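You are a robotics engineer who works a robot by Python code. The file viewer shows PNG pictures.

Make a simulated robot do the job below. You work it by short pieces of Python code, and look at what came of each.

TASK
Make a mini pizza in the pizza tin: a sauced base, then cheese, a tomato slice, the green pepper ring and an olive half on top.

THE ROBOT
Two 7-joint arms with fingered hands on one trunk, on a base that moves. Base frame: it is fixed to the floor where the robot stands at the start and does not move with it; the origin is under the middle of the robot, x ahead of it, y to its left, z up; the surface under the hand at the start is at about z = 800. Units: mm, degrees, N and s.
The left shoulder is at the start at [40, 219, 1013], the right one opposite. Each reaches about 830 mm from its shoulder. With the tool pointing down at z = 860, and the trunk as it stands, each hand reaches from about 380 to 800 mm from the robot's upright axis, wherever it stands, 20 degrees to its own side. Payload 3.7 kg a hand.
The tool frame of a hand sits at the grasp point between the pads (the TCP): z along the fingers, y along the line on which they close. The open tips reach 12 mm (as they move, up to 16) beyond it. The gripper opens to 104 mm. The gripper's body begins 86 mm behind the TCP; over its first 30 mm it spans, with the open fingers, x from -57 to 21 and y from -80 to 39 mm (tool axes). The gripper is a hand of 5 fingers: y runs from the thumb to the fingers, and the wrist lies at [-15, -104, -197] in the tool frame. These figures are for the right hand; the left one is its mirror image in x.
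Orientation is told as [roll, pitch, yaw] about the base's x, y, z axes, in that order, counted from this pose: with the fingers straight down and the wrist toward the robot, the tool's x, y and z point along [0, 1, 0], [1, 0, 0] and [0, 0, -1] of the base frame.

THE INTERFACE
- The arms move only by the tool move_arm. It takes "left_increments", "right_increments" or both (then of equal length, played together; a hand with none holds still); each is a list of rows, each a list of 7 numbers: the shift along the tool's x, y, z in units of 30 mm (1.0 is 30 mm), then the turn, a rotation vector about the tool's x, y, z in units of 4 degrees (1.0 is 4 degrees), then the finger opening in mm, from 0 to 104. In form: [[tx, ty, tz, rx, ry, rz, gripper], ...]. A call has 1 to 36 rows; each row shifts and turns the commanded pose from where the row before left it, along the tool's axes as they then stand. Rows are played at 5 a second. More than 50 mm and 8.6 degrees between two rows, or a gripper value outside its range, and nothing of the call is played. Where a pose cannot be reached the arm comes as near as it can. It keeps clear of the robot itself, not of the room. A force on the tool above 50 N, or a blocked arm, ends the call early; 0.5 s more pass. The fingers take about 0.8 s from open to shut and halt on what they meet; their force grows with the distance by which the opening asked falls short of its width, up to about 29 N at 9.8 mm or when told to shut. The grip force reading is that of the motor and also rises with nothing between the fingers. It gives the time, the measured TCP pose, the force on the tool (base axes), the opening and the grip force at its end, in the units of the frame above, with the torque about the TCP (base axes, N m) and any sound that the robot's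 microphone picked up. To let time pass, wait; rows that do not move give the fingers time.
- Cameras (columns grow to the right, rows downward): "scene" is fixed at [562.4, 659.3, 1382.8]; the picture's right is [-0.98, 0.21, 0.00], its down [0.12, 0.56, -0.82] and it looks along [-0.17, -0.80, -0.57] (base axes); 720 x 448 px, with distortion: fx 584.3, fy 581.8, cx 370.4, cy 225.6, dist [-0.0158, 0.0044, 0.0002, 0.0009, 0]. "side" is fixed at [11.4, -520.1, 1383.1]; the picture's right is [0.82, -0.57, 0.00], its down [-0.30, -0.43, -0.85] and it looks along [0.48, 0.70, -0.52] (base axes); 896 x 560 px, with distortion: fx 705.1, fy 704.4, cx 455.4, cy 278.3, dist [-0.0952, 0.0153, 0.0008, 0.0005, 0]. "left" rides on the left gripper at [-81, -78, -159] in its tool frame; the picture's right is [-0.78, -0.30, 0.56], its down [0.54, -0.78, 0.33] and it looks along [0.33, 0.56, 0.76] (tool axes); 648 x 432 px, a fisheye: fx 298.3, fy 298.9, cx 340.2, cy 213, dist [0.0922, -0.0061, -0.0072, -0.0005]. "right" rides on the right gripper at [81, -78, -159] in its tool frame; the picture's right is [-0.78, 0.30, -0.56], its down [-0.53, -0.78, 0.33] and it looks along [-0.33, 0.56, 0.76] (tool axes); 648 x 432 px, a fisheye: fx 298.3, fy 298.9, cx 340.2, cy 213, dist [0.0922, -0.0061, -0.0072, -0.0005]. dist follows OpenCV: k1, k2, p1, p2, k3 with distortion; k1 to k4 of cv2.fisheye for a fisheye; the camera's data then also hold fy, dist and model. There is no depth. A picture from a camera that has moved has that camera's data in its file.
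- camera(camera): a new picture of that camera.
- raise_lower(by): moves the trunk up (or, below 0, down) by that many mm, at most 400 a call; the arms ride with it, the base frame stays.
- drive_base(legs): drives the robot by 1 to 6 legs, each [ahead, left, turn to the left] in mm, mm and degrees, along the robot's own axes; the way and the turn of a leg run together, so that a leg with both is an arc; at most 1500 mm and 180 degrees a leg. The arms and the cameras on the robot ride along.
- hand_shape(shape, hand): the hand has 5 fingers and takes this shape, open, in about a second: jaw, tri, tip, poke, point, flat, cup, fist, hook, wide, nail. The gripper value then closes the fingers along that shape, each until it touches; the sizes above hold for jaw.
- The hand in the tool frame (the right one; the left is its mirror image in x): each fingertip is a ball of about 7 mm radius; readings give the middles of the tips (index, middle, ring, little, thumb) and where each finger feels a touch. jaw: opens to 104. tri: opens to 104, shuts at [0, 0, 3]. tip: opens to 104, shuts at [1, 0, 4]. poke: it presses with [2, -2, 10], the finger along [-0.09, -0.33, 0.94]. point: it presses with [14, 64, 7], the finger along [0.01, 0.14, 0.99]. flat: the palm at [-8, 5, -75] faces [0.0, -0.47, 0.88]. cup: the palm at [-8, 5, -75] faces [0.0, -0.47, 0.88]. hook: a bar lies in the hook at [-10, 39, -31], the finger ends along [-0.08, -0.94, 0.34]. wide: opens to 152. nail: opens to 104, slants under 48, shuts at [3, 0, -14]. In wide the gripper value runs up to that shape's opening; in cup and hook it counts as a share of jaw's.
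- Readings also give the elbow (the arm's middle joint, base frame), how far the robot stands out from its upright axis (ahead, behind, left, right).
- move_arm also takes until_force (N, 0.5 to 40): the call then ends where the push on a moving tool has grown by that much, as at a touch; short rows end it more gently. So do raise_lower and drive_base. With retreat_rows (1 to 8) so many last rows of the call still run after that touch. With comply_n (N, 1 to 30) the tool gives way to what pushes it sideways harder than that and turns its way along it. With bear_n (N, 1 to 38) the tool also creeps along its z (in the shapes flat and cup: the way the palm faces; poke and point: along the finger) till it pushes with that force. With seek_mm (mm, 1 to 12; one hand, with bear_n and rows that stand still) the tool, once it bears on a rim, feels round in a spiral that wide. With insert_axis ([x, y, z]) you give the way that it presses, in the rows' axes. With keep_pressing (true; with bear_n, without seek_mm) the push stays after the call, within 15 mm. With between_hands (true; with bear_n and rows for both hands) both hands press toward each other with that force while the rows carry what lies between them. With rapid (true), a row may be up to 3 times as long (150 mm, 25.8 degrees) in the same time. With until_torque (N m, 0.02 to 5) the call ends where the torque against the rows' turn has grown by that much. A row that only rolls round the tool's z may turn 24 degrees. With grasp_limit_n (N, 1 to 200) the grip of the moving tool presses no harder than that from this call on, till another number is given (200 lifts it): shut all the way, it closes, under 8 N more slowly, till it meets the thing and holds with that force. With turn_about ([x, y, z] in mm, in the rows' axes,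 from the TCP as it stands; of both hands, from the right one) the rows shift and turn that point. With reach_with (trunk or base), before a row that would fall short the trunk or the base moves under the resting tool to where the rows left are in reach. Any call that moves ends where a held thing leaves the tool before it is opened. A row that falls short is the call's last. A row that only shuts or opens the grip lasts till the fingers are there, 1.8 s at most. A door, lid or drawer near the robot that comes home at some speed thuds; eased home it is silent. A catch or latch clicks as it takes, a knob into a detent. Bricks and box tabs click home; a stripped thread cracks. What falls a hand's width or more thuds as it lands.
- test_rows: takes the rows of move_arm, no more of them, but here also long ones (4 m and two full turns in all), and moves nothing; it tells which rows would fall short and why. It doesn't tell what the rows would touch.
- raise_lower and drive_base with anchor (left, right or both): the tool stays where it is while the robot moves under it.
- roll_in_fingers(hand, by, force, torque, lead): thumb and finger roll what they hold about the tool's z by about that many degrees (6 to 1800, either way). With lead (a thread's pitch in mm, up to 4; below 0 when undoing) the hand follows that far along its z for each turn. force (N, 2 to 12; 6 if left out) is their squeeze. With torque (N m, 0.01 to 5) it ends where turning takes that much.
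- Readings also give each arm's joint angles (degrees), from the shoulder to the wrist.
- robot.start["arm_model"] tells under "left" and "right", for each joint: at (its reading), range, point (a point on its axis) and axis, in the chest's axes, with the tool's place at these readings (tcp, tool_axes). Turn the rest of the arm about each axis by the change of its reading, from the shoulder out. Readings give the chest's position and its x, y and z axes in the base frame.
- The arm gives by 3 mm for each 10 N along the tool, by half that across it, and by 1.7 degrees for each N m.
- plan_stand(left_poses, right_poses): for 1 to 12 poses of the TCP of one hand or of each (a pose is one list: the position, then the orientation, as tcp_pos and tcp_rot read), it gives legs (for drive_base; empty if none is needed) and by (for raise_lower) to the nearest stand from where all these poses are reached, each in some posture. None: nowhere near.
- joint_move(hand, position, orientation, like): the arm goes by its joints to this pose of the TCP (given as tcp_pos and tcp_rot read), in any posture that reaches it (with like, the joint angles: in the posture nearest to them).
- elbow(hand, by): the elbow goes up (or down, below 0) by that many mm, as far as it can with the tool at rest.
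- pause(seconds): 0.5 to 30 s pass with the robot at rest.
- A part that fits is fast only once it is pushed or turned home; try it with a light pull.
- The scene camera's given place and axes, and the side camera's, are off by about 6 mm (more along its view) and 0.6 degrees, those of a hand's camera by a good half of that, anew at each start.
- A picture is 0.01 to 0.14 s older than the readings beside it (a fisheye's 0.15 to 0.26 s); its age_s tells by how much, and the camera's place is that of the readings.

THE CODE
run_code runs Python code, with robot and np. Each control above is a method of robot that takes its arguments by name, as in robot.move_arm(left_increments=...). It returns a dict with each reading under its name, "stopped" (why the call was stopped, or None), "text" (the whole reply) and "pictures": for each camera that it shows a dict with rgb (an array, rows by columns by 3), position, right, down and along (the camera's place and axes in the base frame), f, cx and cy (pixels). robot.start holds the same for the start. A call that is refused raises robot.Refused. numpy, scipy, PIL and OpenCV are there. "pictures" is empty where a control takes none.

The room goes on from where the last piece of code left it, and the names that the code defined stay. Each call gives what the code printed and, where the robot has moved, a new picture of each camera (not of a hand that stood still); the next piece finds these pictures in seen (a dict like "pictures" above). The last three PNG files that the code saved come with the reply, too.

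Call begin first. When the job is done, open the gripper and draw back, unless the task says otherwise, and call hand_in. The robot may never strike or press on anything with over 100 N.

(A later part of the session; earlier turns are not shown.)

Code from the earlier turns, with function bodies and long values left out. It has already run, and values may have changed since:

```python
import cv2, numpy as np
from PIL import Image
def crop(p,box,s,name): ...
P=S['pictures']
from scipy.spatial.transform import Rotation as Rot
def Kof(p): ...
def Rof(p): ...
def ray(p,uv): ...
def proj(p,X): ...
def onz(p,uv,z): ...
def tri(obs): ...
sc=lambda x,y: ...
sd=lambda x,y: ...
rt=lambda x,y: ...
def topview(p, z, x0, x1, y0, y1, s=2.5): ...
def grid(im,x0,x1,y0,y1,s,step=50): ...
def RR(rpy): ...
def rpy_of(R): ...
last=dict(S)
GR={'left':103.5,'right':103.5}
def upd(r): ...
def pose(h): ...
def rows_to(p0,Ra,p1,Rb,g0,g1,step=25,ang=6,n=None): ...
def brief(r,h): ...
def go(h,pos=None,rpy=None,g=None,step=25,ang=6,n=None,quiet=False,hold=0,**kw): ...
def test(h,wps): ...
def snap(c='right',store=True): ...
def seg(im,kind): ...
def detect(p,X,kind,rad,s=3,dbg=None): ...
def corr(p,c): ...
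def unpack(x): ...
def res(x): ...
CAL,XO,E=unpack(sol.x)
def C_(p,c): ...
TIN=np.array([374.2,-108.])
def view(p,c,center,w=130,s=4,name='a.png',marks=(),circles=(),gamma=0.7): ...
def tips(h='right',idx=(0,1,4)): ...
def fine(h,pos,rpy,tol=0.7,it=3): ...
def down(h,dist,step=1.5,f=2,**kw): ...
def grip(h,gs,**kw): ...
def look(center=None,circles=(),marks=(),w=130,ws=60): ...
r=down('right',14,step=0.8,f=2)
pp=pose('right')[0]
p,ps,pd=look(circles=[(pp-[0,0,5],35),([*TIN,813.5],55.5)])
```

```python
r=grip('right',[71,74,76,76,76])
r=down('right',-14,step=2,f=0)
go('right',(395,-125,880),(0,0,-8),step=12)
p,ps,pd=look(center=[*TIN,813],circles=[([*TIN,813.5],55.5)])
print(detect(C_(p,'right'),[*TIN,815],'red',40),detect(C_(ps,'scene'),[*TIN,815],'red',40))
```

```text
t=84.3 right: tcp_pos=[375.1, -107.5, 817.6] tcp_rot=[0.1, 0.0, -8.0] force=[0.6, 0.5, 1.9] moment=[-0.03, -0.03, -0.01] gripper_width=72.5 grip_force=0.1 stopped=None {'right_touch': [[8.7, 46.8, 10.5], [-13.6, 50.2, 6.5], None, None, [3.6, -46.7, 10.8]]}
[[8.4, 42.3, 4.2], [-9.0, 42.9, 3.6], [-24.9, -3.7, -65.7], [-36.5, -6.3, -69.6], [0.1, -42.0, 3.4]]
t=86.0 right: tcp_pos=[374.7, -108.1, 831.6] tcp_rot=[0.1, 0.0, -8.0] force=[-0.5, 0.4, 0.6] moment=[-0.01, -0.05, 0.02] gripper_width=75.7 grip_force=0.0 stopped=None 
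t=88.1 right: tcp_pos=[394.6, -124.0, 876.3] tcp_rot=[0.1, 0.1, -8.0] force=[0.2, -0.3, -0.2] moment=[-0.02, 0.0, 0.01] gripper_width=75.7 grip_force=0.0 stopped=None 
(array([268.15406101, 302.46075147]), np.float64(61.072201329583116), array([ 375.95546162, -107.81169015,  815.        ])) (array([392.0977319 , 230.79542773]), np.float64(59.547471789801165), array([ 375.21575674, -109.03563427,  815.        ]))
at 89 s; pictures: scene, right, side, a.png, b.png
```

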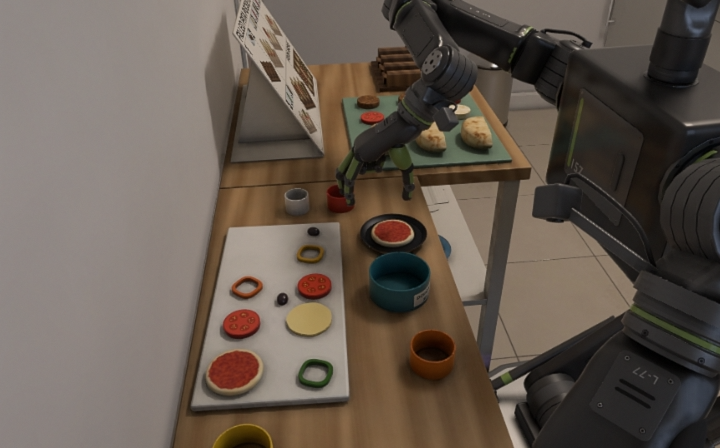

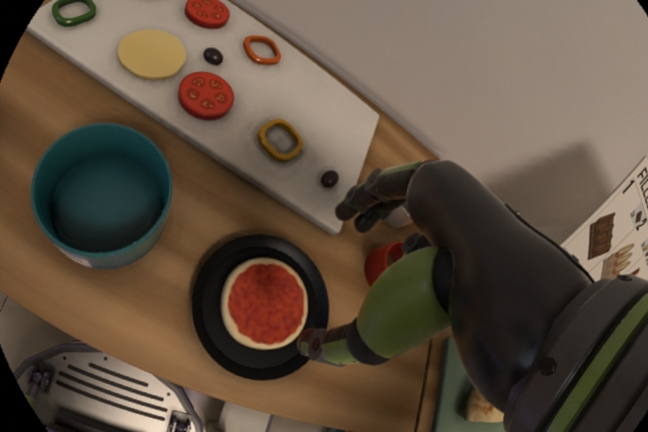

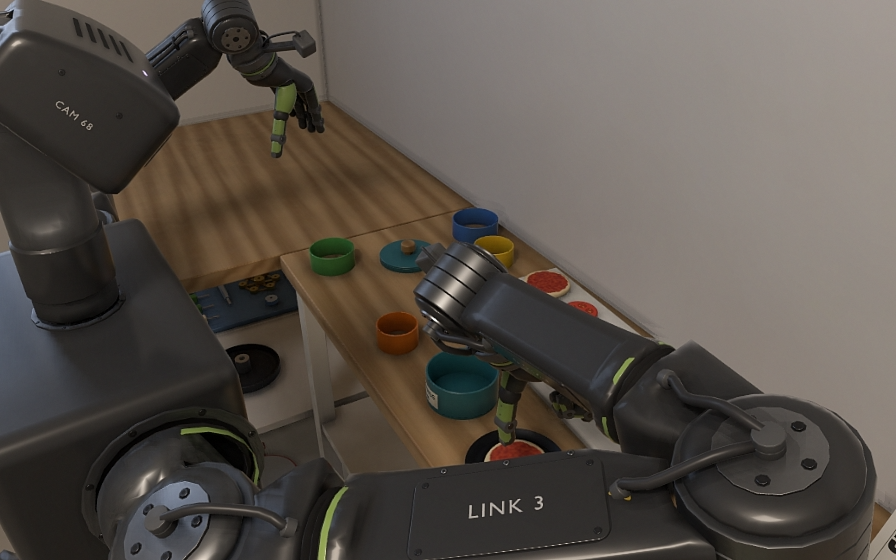

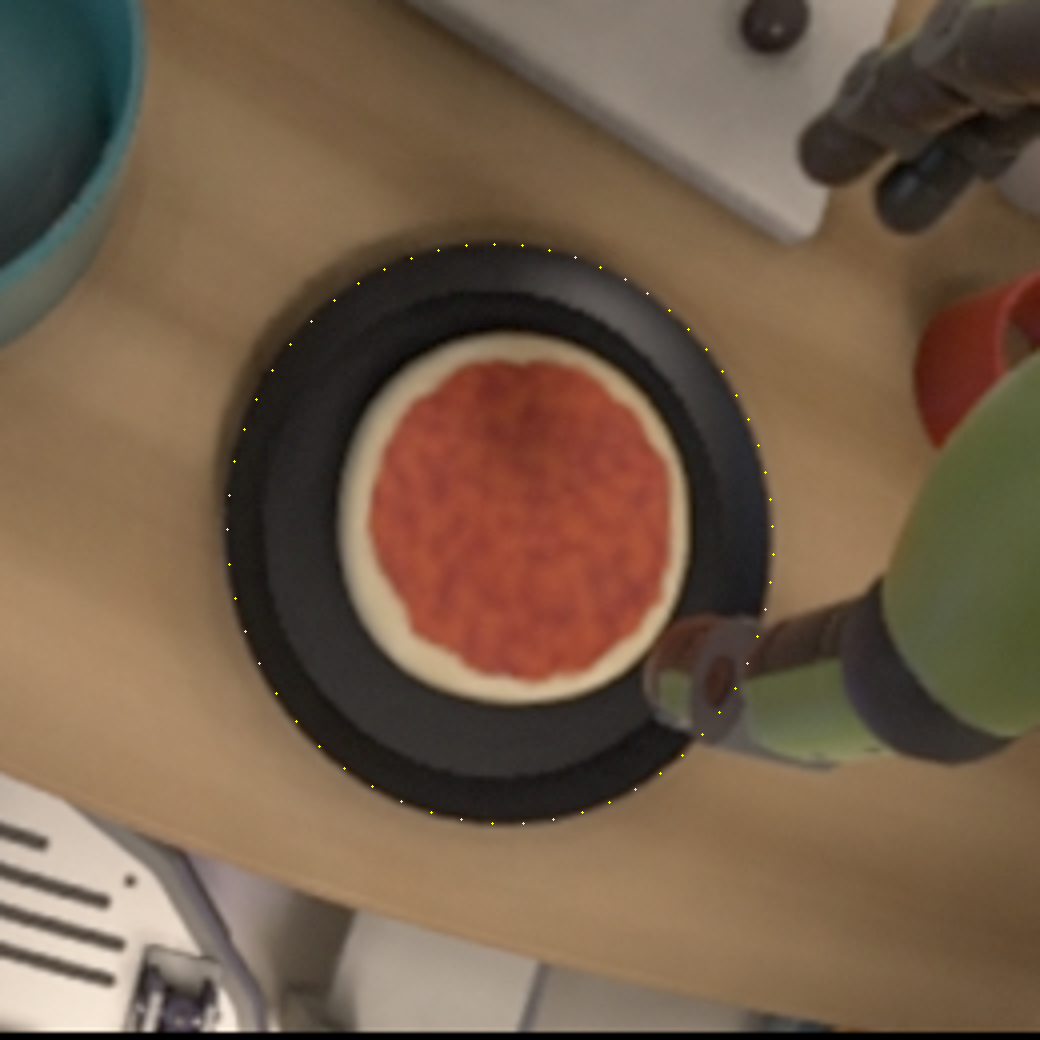

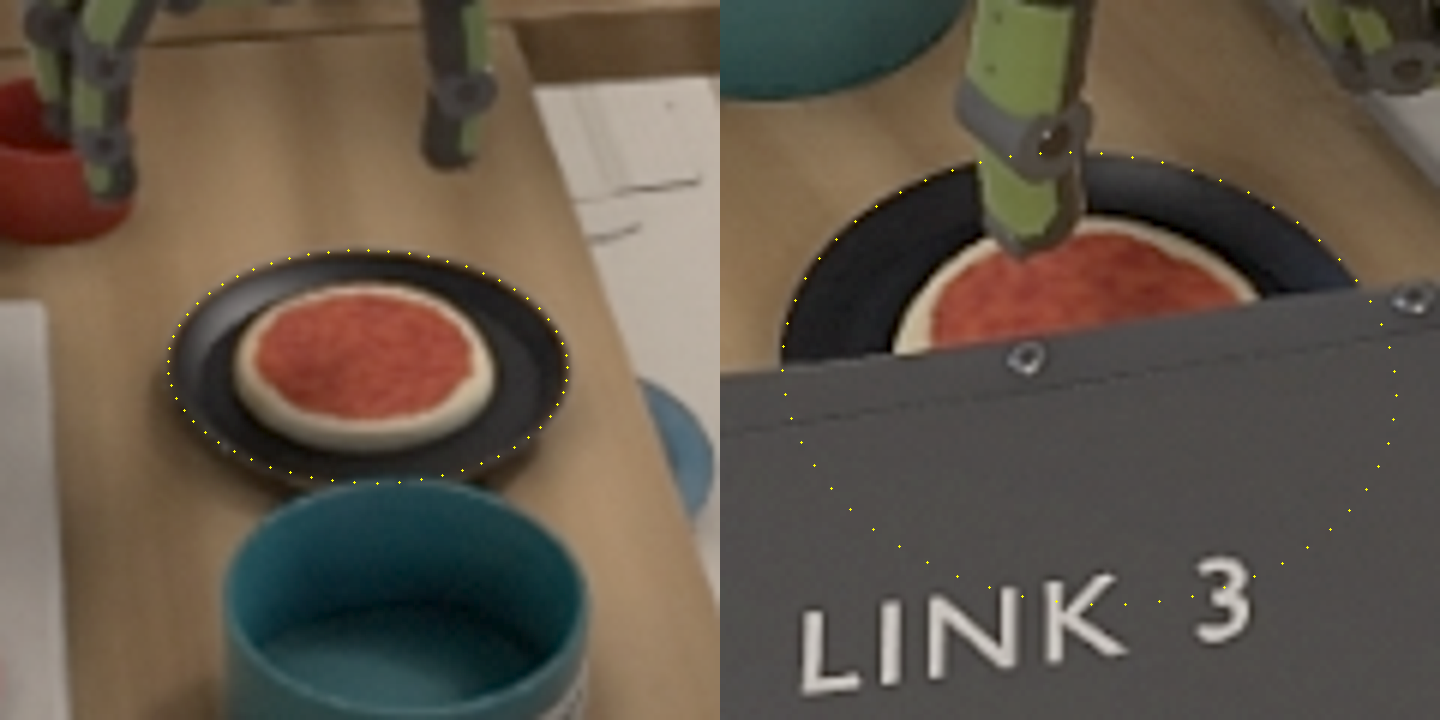

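```python
BASE=np.array([375.6,-108.1,815.5])
go('right',(470,-70,900),(0,0,-8),step=20)
r=upd(robot.hand_shape(shape='nail',hand='right'))
go('right',(535,72,880),(0,0,0),step=20,g=76)
go('right',(535.4,72.3,848),(0,0,0),step=8,g=76,hold=1)
CH=XO['cheese'].copy()
p,ps,pd=look(center=CH,circles=[(CH,31)],marks=tips(idx=(0,4)),ws=45)
print(detect(C_(p,'right'),CH,'yel',38),np.round(tips(idx=(0,4)),1))
view(P['scene'],'scene',CH,w=36,s=14,name='c.png');
```

```text
t=90.2 right: tcp_pos=[469.7, -70.3, 900.0] tcp_rot=[-0.3, 0.0, -8.0] force=[0.0, 0.0, 0.6] moment=[0.01, 0.04, -0.04] gripper_width=75.7 grip_force=0.0 stopped=None 
t=93.5 right: tcp_pos=[539.6, 72.7, 878.5] tcp_rot=[0.1, 0.2, -0.3] force=[0.3, 0.0, -0.1] moment=[-0.01, 0.04, 0.01] gripper_width=79.1 grip_force=0.1 stopped=None 
t=95.3 right: tcp_pos=[531.0, 71.4, 848.7] tcp_rot=[-0.1, 0.2, 0.2] force=[0.5, 0.8, 0.9] moment=[-0.02, 0.0, 0.0] gripper_width=79.1 grip_force=0.1 stopped=None 
(array([311.11582131, 275.76908353]), np.float64(62.48680877210138), array([535.07023612,  71.81932338, 816.48794753])) [[576.2  71.4 844.4]
 [484.5  71.4 845.8]]
at 96 s; pictures: scene, right, side, a.png, b.png, c.png
```

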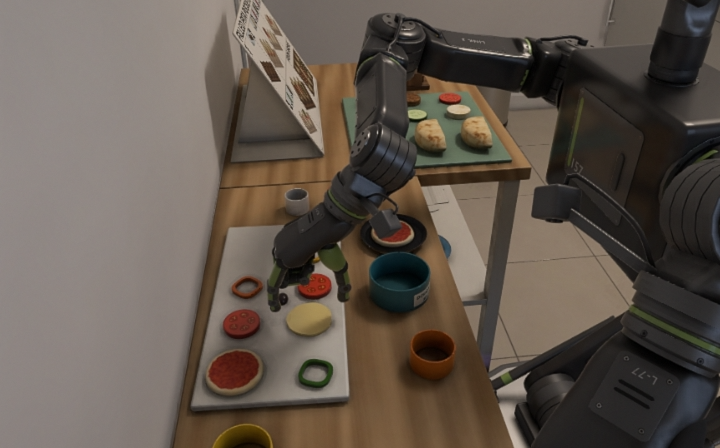

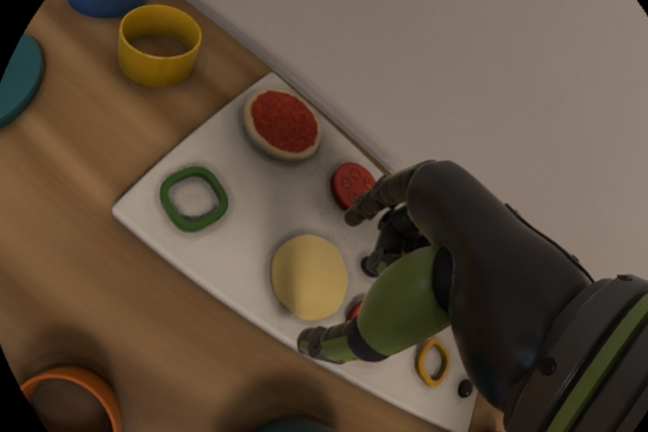

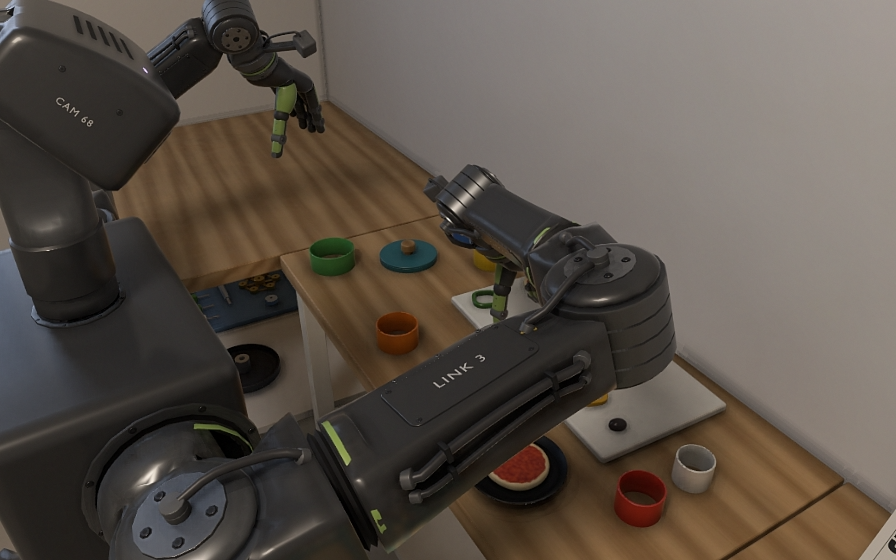

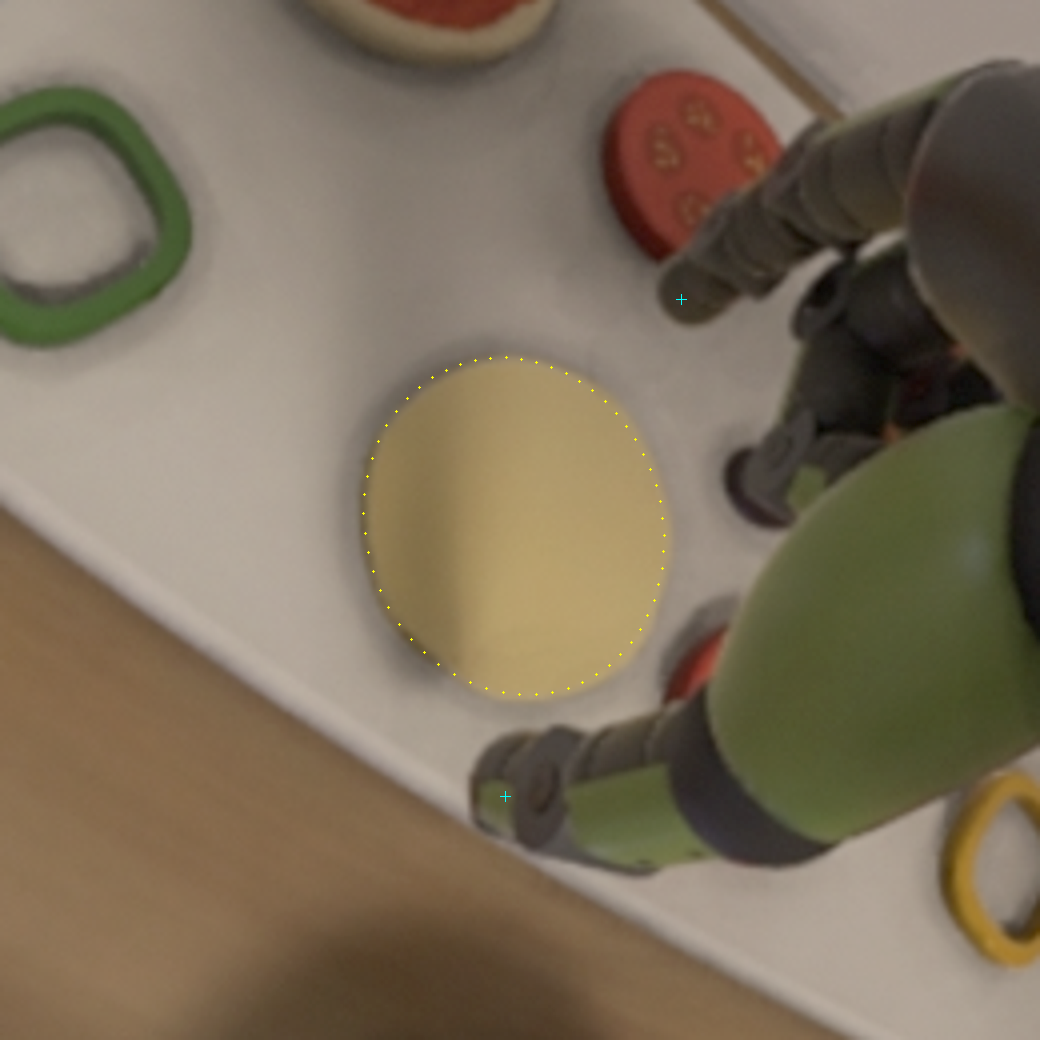

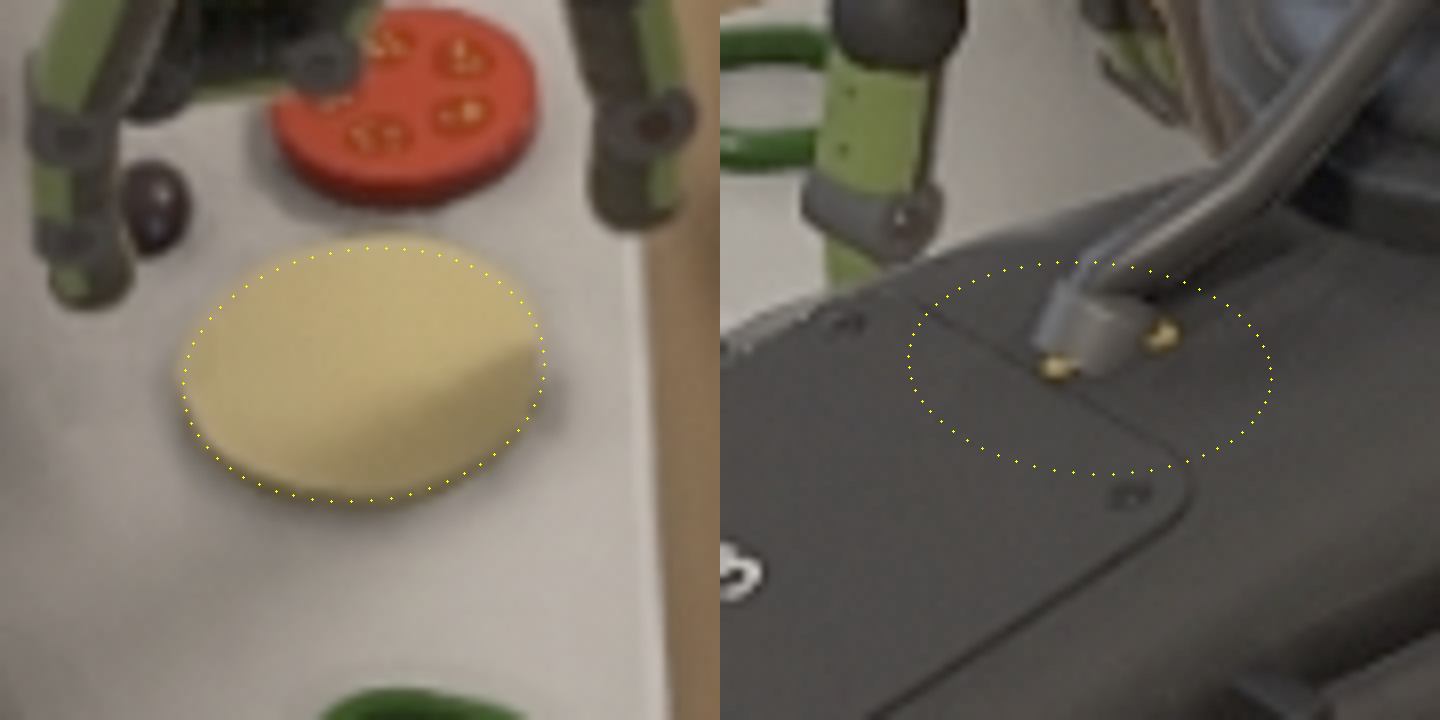

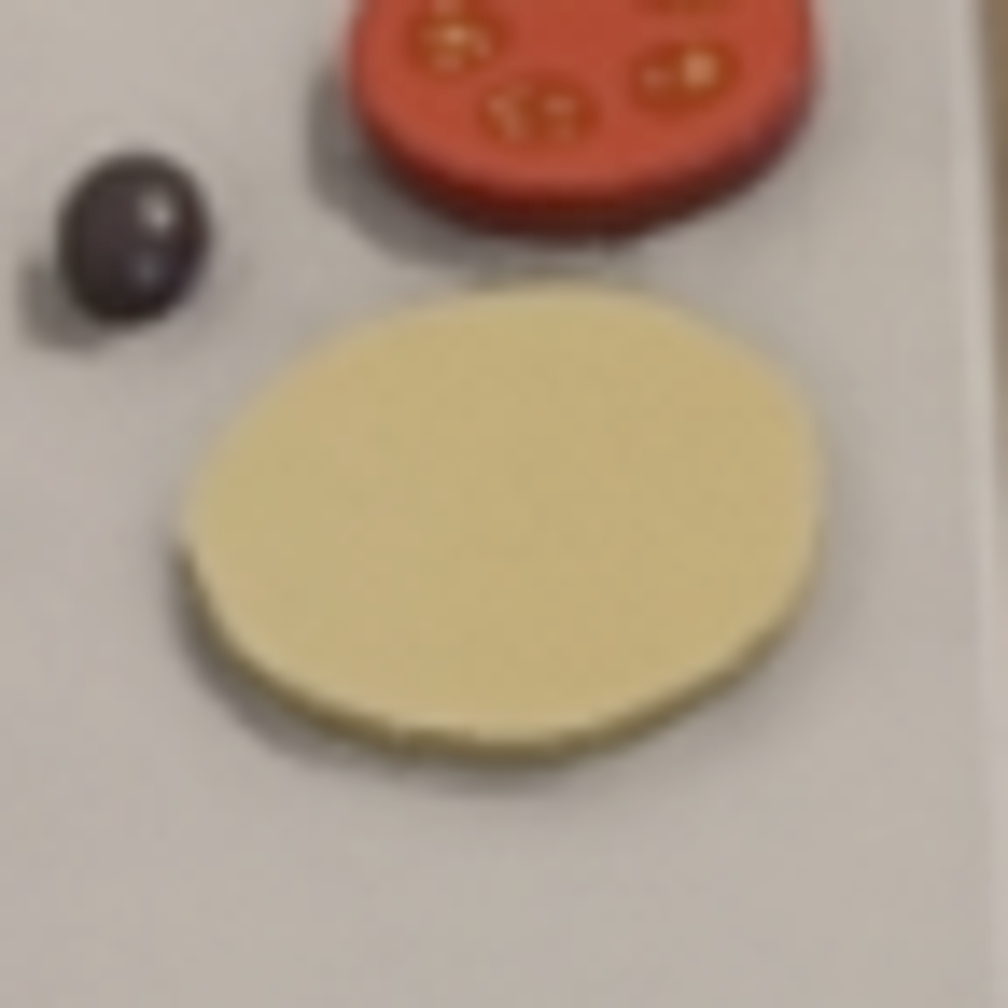

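```python
def fine(h,pos,rpy,tol=0.9,it=4,gain=0.6):
    pos=np.array(pos,float)
    for i in range(it):
        p0,Ra=pose(h)
        if np.linalg.norm((p0-pos)[:2])<tol and abs(p0[2]-pos[2])<2 and Rot.from_matrix(Ra.T@RR(rpy)).magnitude()<np.radians(.4): break
        Rb=Ra@Rot.from_rotvec(gain*Rot.from_matrix(Ra.T@RR(rpy)).as_rotvec()).as_matrix()
        r=go(h,p0+gain*(pos-p0),rpy_of(Rb),quiet=True,hold=2)
    print('fine',last[h+'_tcp_pos'],last[h+'_tcp_rot'])
go('right',(535,72,868),(0,0,22),step=10,hold=1)
r=upd(robot.hand_shape(shape='tri',hand='right'))
r=grip('right',[85,74,74,74])
go('right',(535.2,72,836),(0,0,22),step=5,hold=2)
fine('right',(535.2,72,835),(0,0,22))
r=down('right',15,step=0.8,f=2); print(r['right_fingertips'],r['right_joint angles'])
p,ps,pd=look(center=CH,circles=[(CH,31)],marks=tips(),ws=45)
```

```text
t=97.0 right: tcp_pos=[537.3, 71.2, 868.0] tcp_rot=[-0.2, -0.3, 21.9] force=[0.1, 0.6, -0.2] moment=[-0.03, -0.03, 0.0] gripper_width=79.1 grip_force=0.0 stopped=None 
t=100.2 right: tcp_pos=[537.0, 71.0, 868.0] tcp_rot=[-0.2, -0.2, 21.7] force=[-0.3, 0.4, 0.2] moment=[-0.02, -0.01, -0.01] gripper_width=76.4 grip_force=0.0 stopped=None 
[[8.3, 43.7, 3.9], [-8.6, 43.9, 4.4], [-24.8, -6.8, -55.3], [-37.9, -7.7, -61.5], [0.1, -44.4, 4.6]]
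t=102.1 right: tcp_pos=[534.8, 71.8, 835.2] tcp_rot=[-0.1, -0.1, 22.2] force=[-0.5, -0.6, -0.4] moment=[-0.04, 0.01, -0.01] gripper_width=76.5 grip_force=0.1 stopped=None 
fine [534.8, 71.8, 835.2] [-0.1, -0.1, 22.2]
t=106.2 right: tcp_pos=[535.0, 73.0, 823.9] tcp_rot=[-0.1, 0.0, 22.2] force=[-0.1, 0.3, 2.8] moment=[-0.02, 0.08, 0.02] gripper_width=66.8 grip_force=5.9 stopped=stopped in row 18 (right hand): the force on the tool changed by as much as was asked; the commanded pose now lies on the row's line, as far along as the tool got {'right_touch': [None, None, None, None, [4.3, -43.8, 11.9]]}
[[8.5, 40.1, 3.4], [-8.7, 38.7, 4.0], [-24.5, -7.2, -58.5], [-36.6, -8.0, -63.8], [-0.2, -38.9, 3.4]] [98.4, 10.9, -100.0, 88.1, -114.8, 62.3, -115.6]
at 107 s; pictures: scene, right, side, a.png, b.png
```

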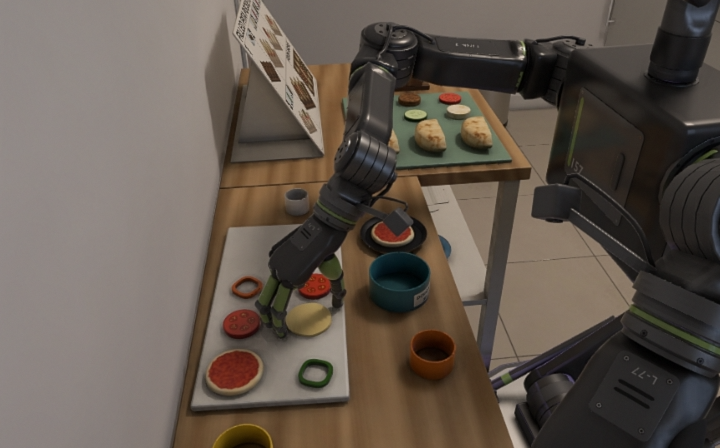

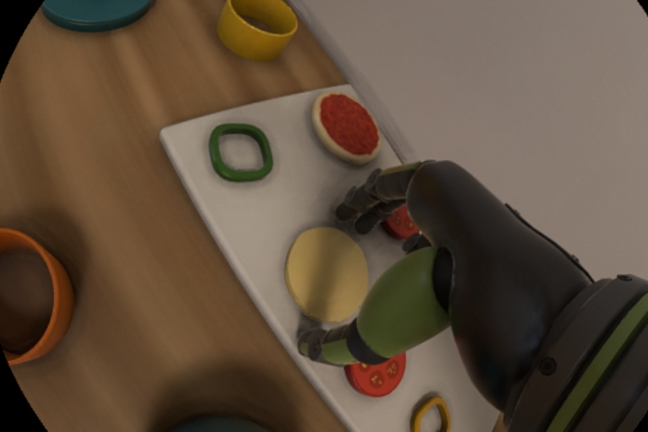

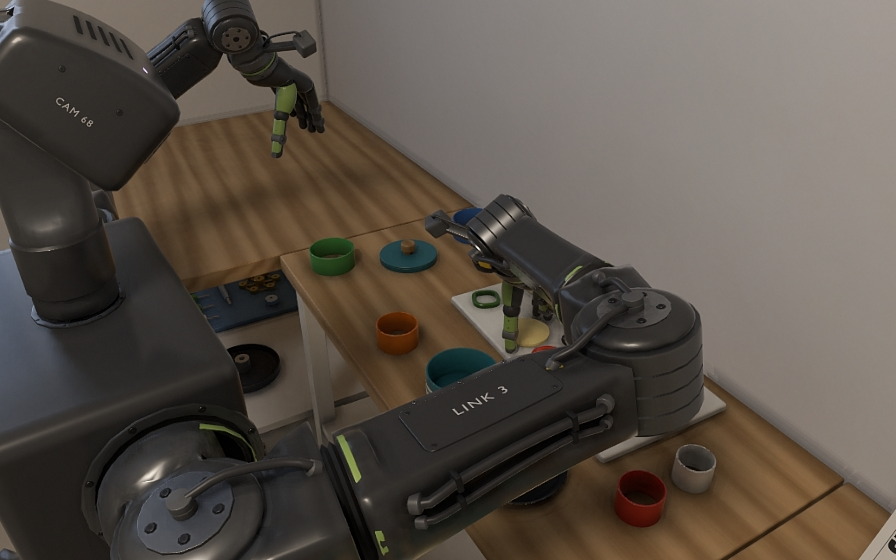

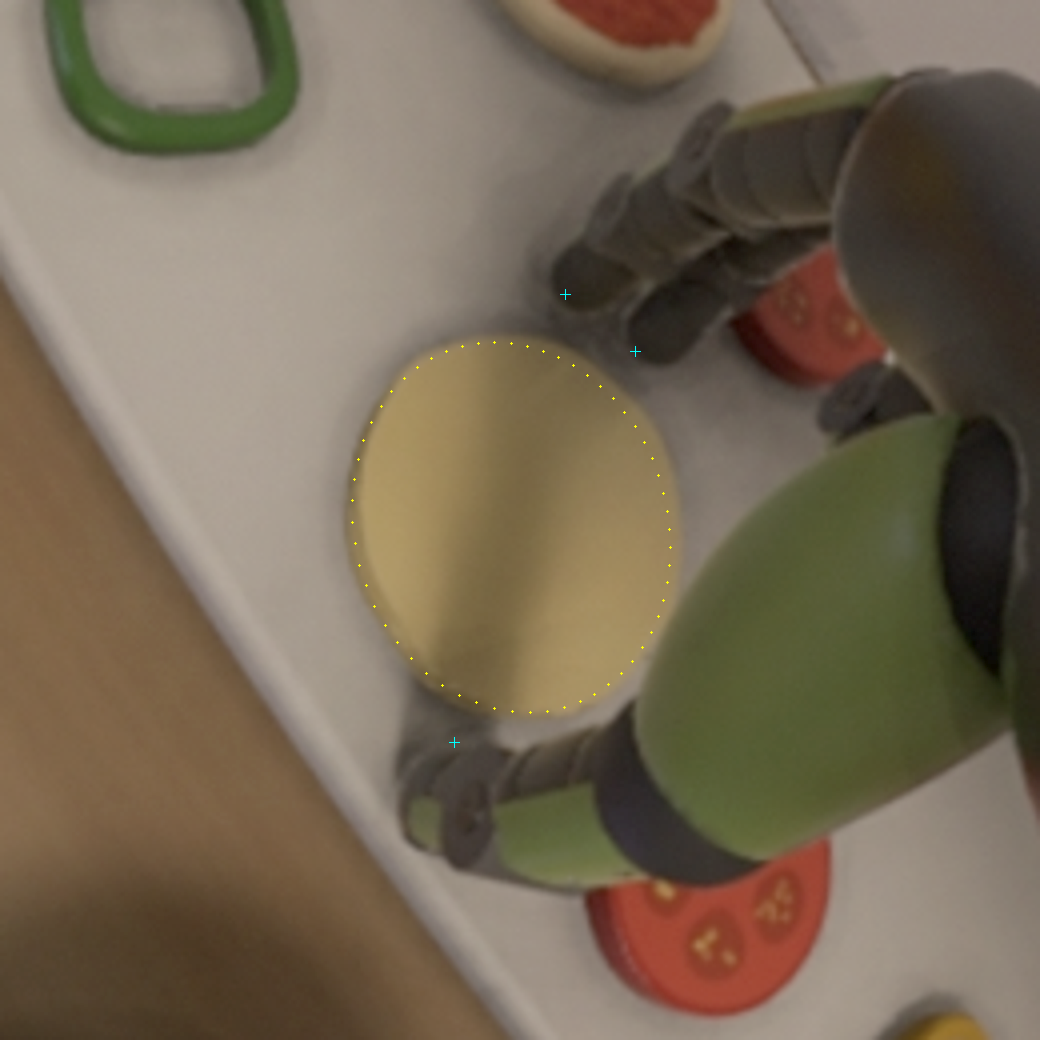

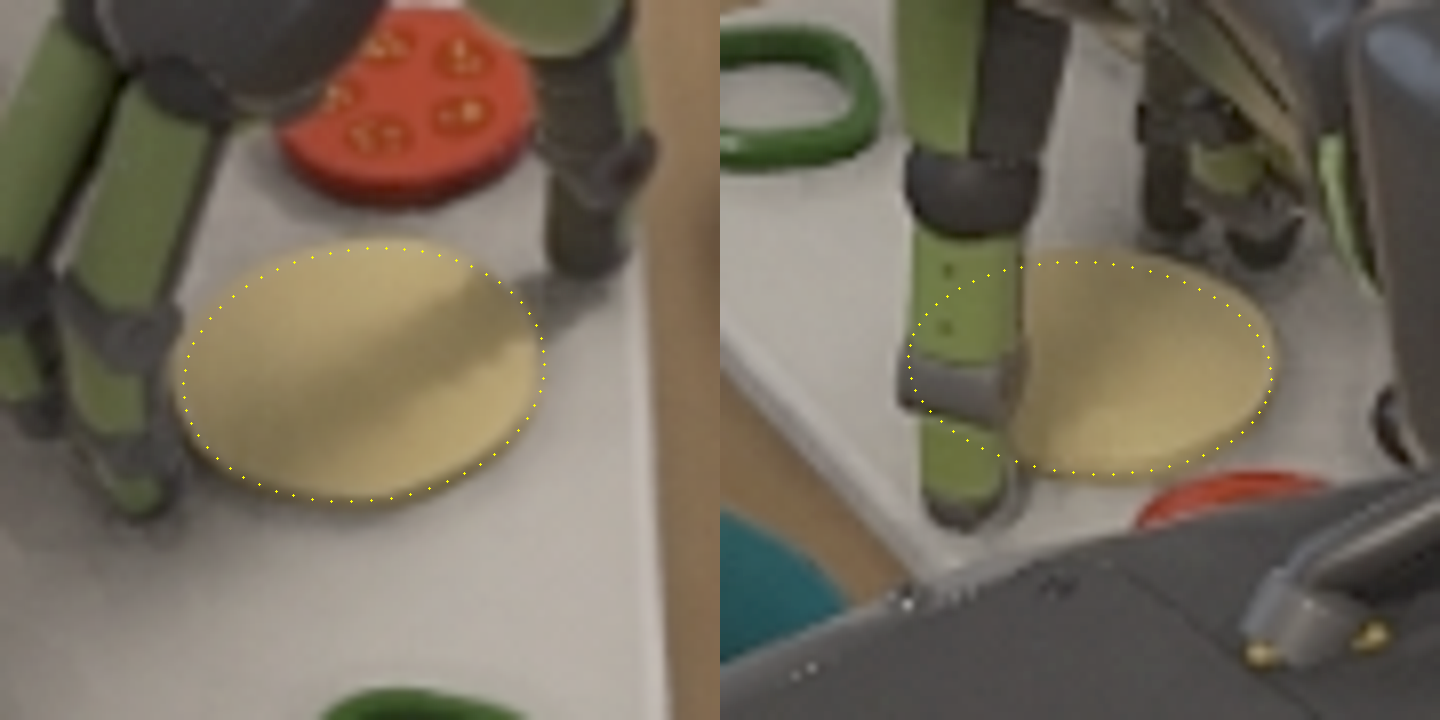

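```python
r=upd(robot.pause(seconds=0.6)); brief(r,'right'); print(r['right_fingertips'])
```

```text
t=107.7 right: tcp_pos=[535.5, 72.9, 823.9] tcp_rot=[-0.2, -0.2, 22.2] force=[0.2, -0.9, 0.7] moment=[-0.03, -0.07, 0.03] gripper_width=74.8 grip_force=0.0 stopped=None {'right_touch': [None, [-11.3, 44.1, 12.9], None, None, None]}
[[7.3, 44.9, 3.8], [-9.4, 44.0, 4.0], [-25.5, -7.2, -54.1], [-36.5, -7.1, -61.3], [-0.5, -45.2, 3.1]]
at 108 s; pictures: scene, side
```

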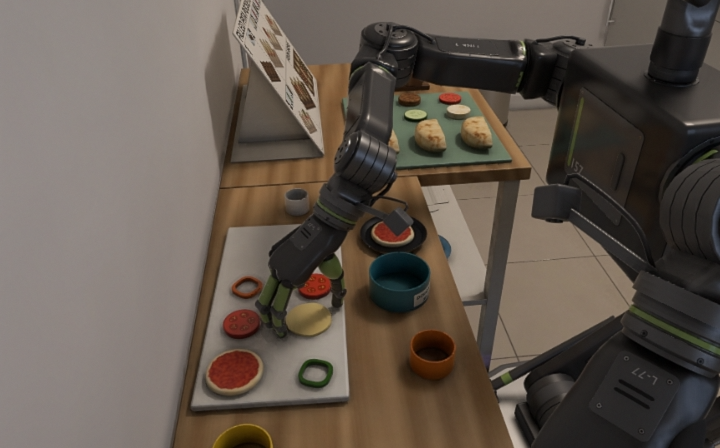

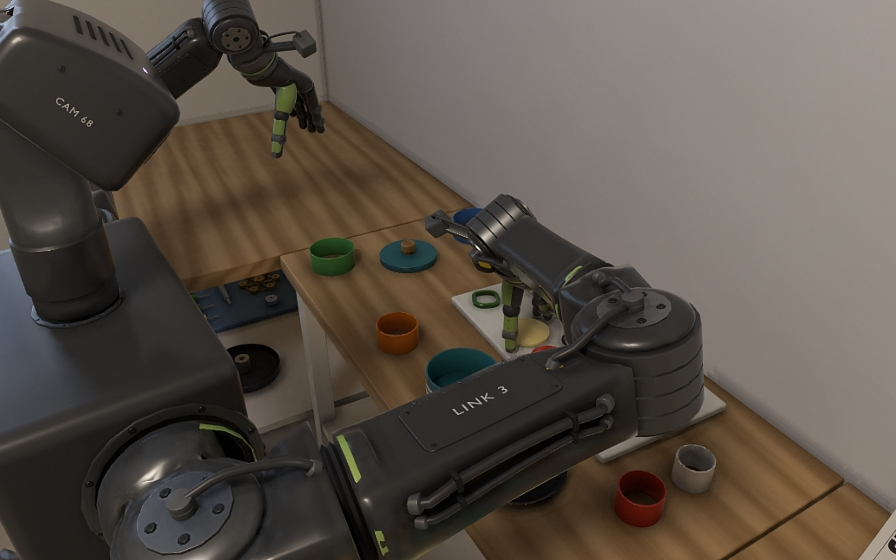

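```python
r=grip('right',[74,74,74],bear_n=3)
r=grip('right',[50,50,50,50],bear_n=3,grasp_limit_n=5)
print(r['text'].split('\n')[-3:])
p,ps,pd=look(center=CH,circles=[(CH,31)],marks=tips(),ws=45)
```

```text
t=108.8 right: tcp_pos=[535.2, 73.0, 823.6] tcp_rot=[0.0, 0.0, 22.2] force=[0.0, -0.5, 2.8] moment=[0.01, -0.13, -0.04] gripper_width=75.0 grip_force=0.0 stopped=None {'right_touch': [None, [-11.4, 45.4, 11.8], None, None, None]}
[[7.3, 44.9, 3.8], [-8.6, 44.1, 2.8], [-25.5, -7.2, -54.1], [-36.5, -7.1, -61.3], [-0.5, -45.2, 3.1]]
t=110.5 right: tcp_pos=[535.5, 73.5, 823.7] tcp_rot=[0.1, 0.0, 22.2] force=[0.4, 0.9, 3.6] moment=[0.06, -0.07, 0.01] gripper_width=44.9 grip_force=0.3 stopped=None {'right_touch': [[13.4, 31.0, 11.9], None, None, None, None]}
[[9.2, 29.3, 4.3], [-9.4, 30.0, 3.6], [-24.3, -6.4, -60.1], [-37.3, -8.3, -66.5], [0.1, -29.1, 1.6]]
['stands out: [602.0, 417.0, 600.0, 321.0]', 'chest position: [1.6, 2.3, 1016.6]', 'chest axes: [[1.0, 0.0, -0.001], [0.0, 1.0, -0.0021], [0.001, 0.0021, 1.0]]']
at 111 s; pictures: scene, right, side, a.png, b.png
```

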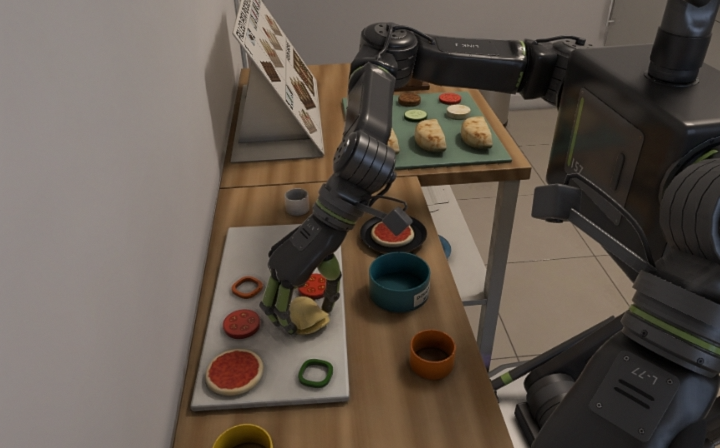

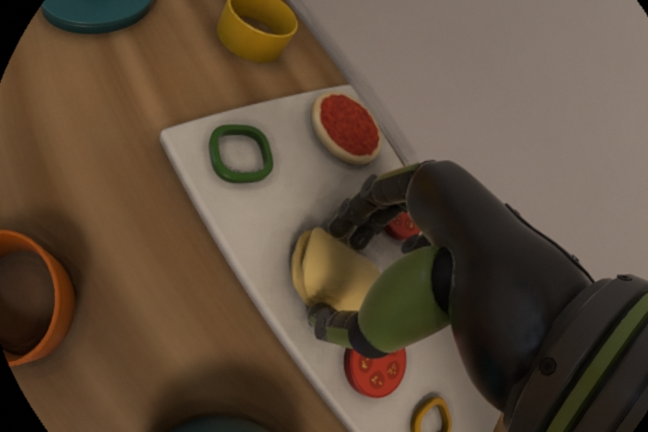

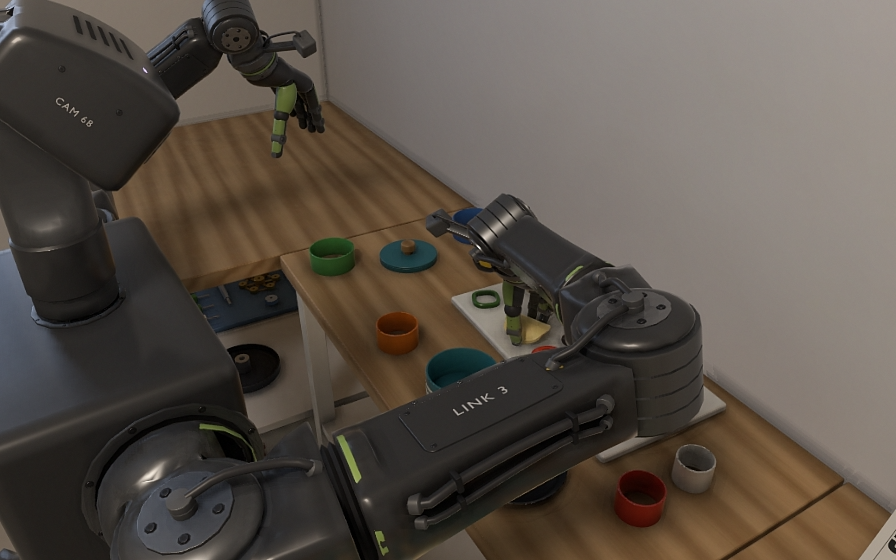

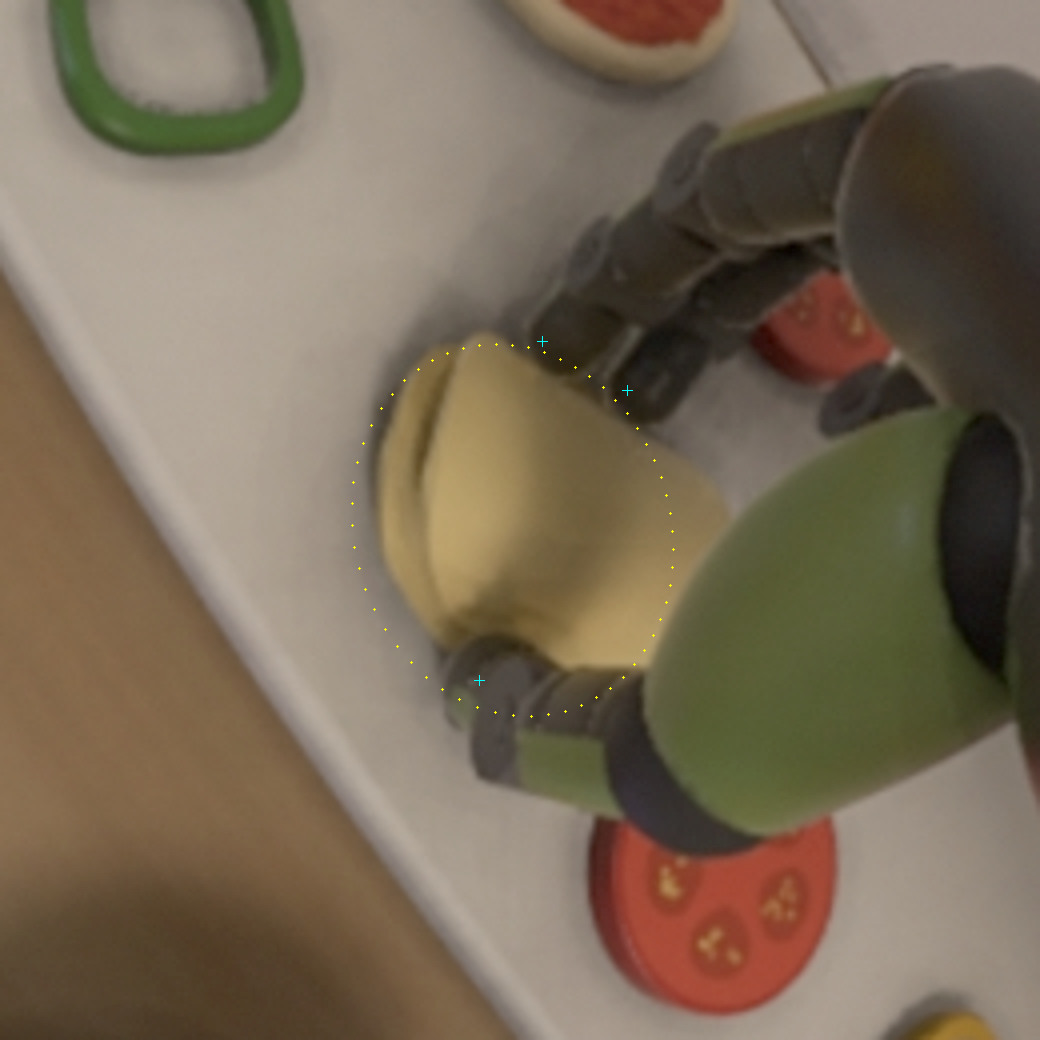

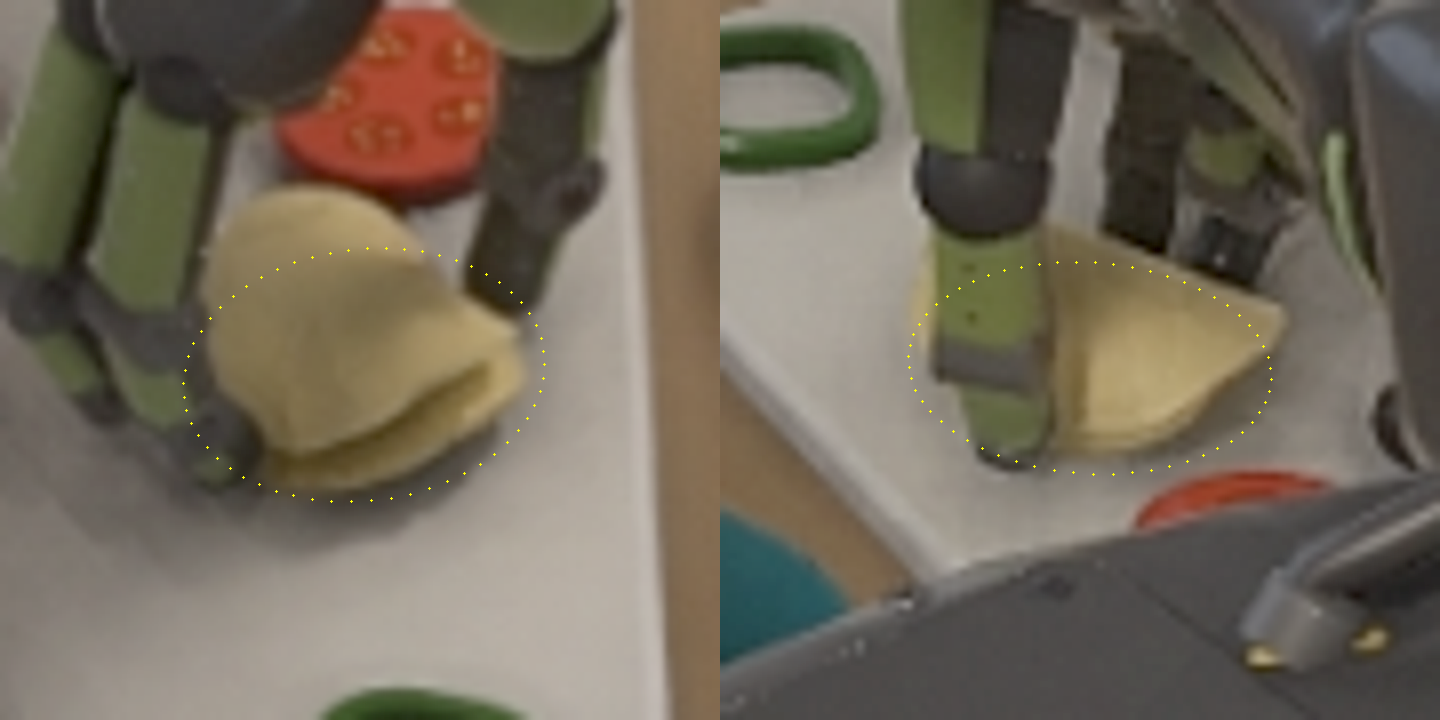

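```python
def avg(c,n=6):
    ps=[robot.camera(camera=c)['pictures'][c] for i in range(n)]
    p=dict(ps[-1]); p['rgb']=np.mean([q['rgb'] for q in ps],0).round().astype(np.uint8); return p
r=upd(robot.pause(seconds=0.5)); brief(r,'right'); print(r['right_fingertips'])
a=view(avg('right'),'right',CH+[0,0,6],w=60,s=9,name='a.png')
b=view(avg('scene'),'scene',CH+[0,0,6],w=36,s=14,name='b.png')
b=view(avg('side'),'side',CH+[0,0,6],w=36,s=14,name='c.png')
```

```text
t=111.5 right: tcp_pos=[535.5, 73.5, 823.7] tcp_rot=[0.1, 0.0, 22.2] force=[0.7, 0.9, 2.2] moment=[0.02, -0.08, -0.01] gripper_width=44.9 grip_force=0.6 stopped=None {'right_touch': [[13.1, 30.5, 12.1], None, None, None, None]}
[[9.2, 29.3, 4.3], [-9.4, 30.0, 3.6], [-25.4, -6.7, -57.8], [-35.8, -7.7, -63.7], [0.1, -29.1, 1.6]]
at 111 s; pictures: scene, side, a.png, b.png, c.png
```

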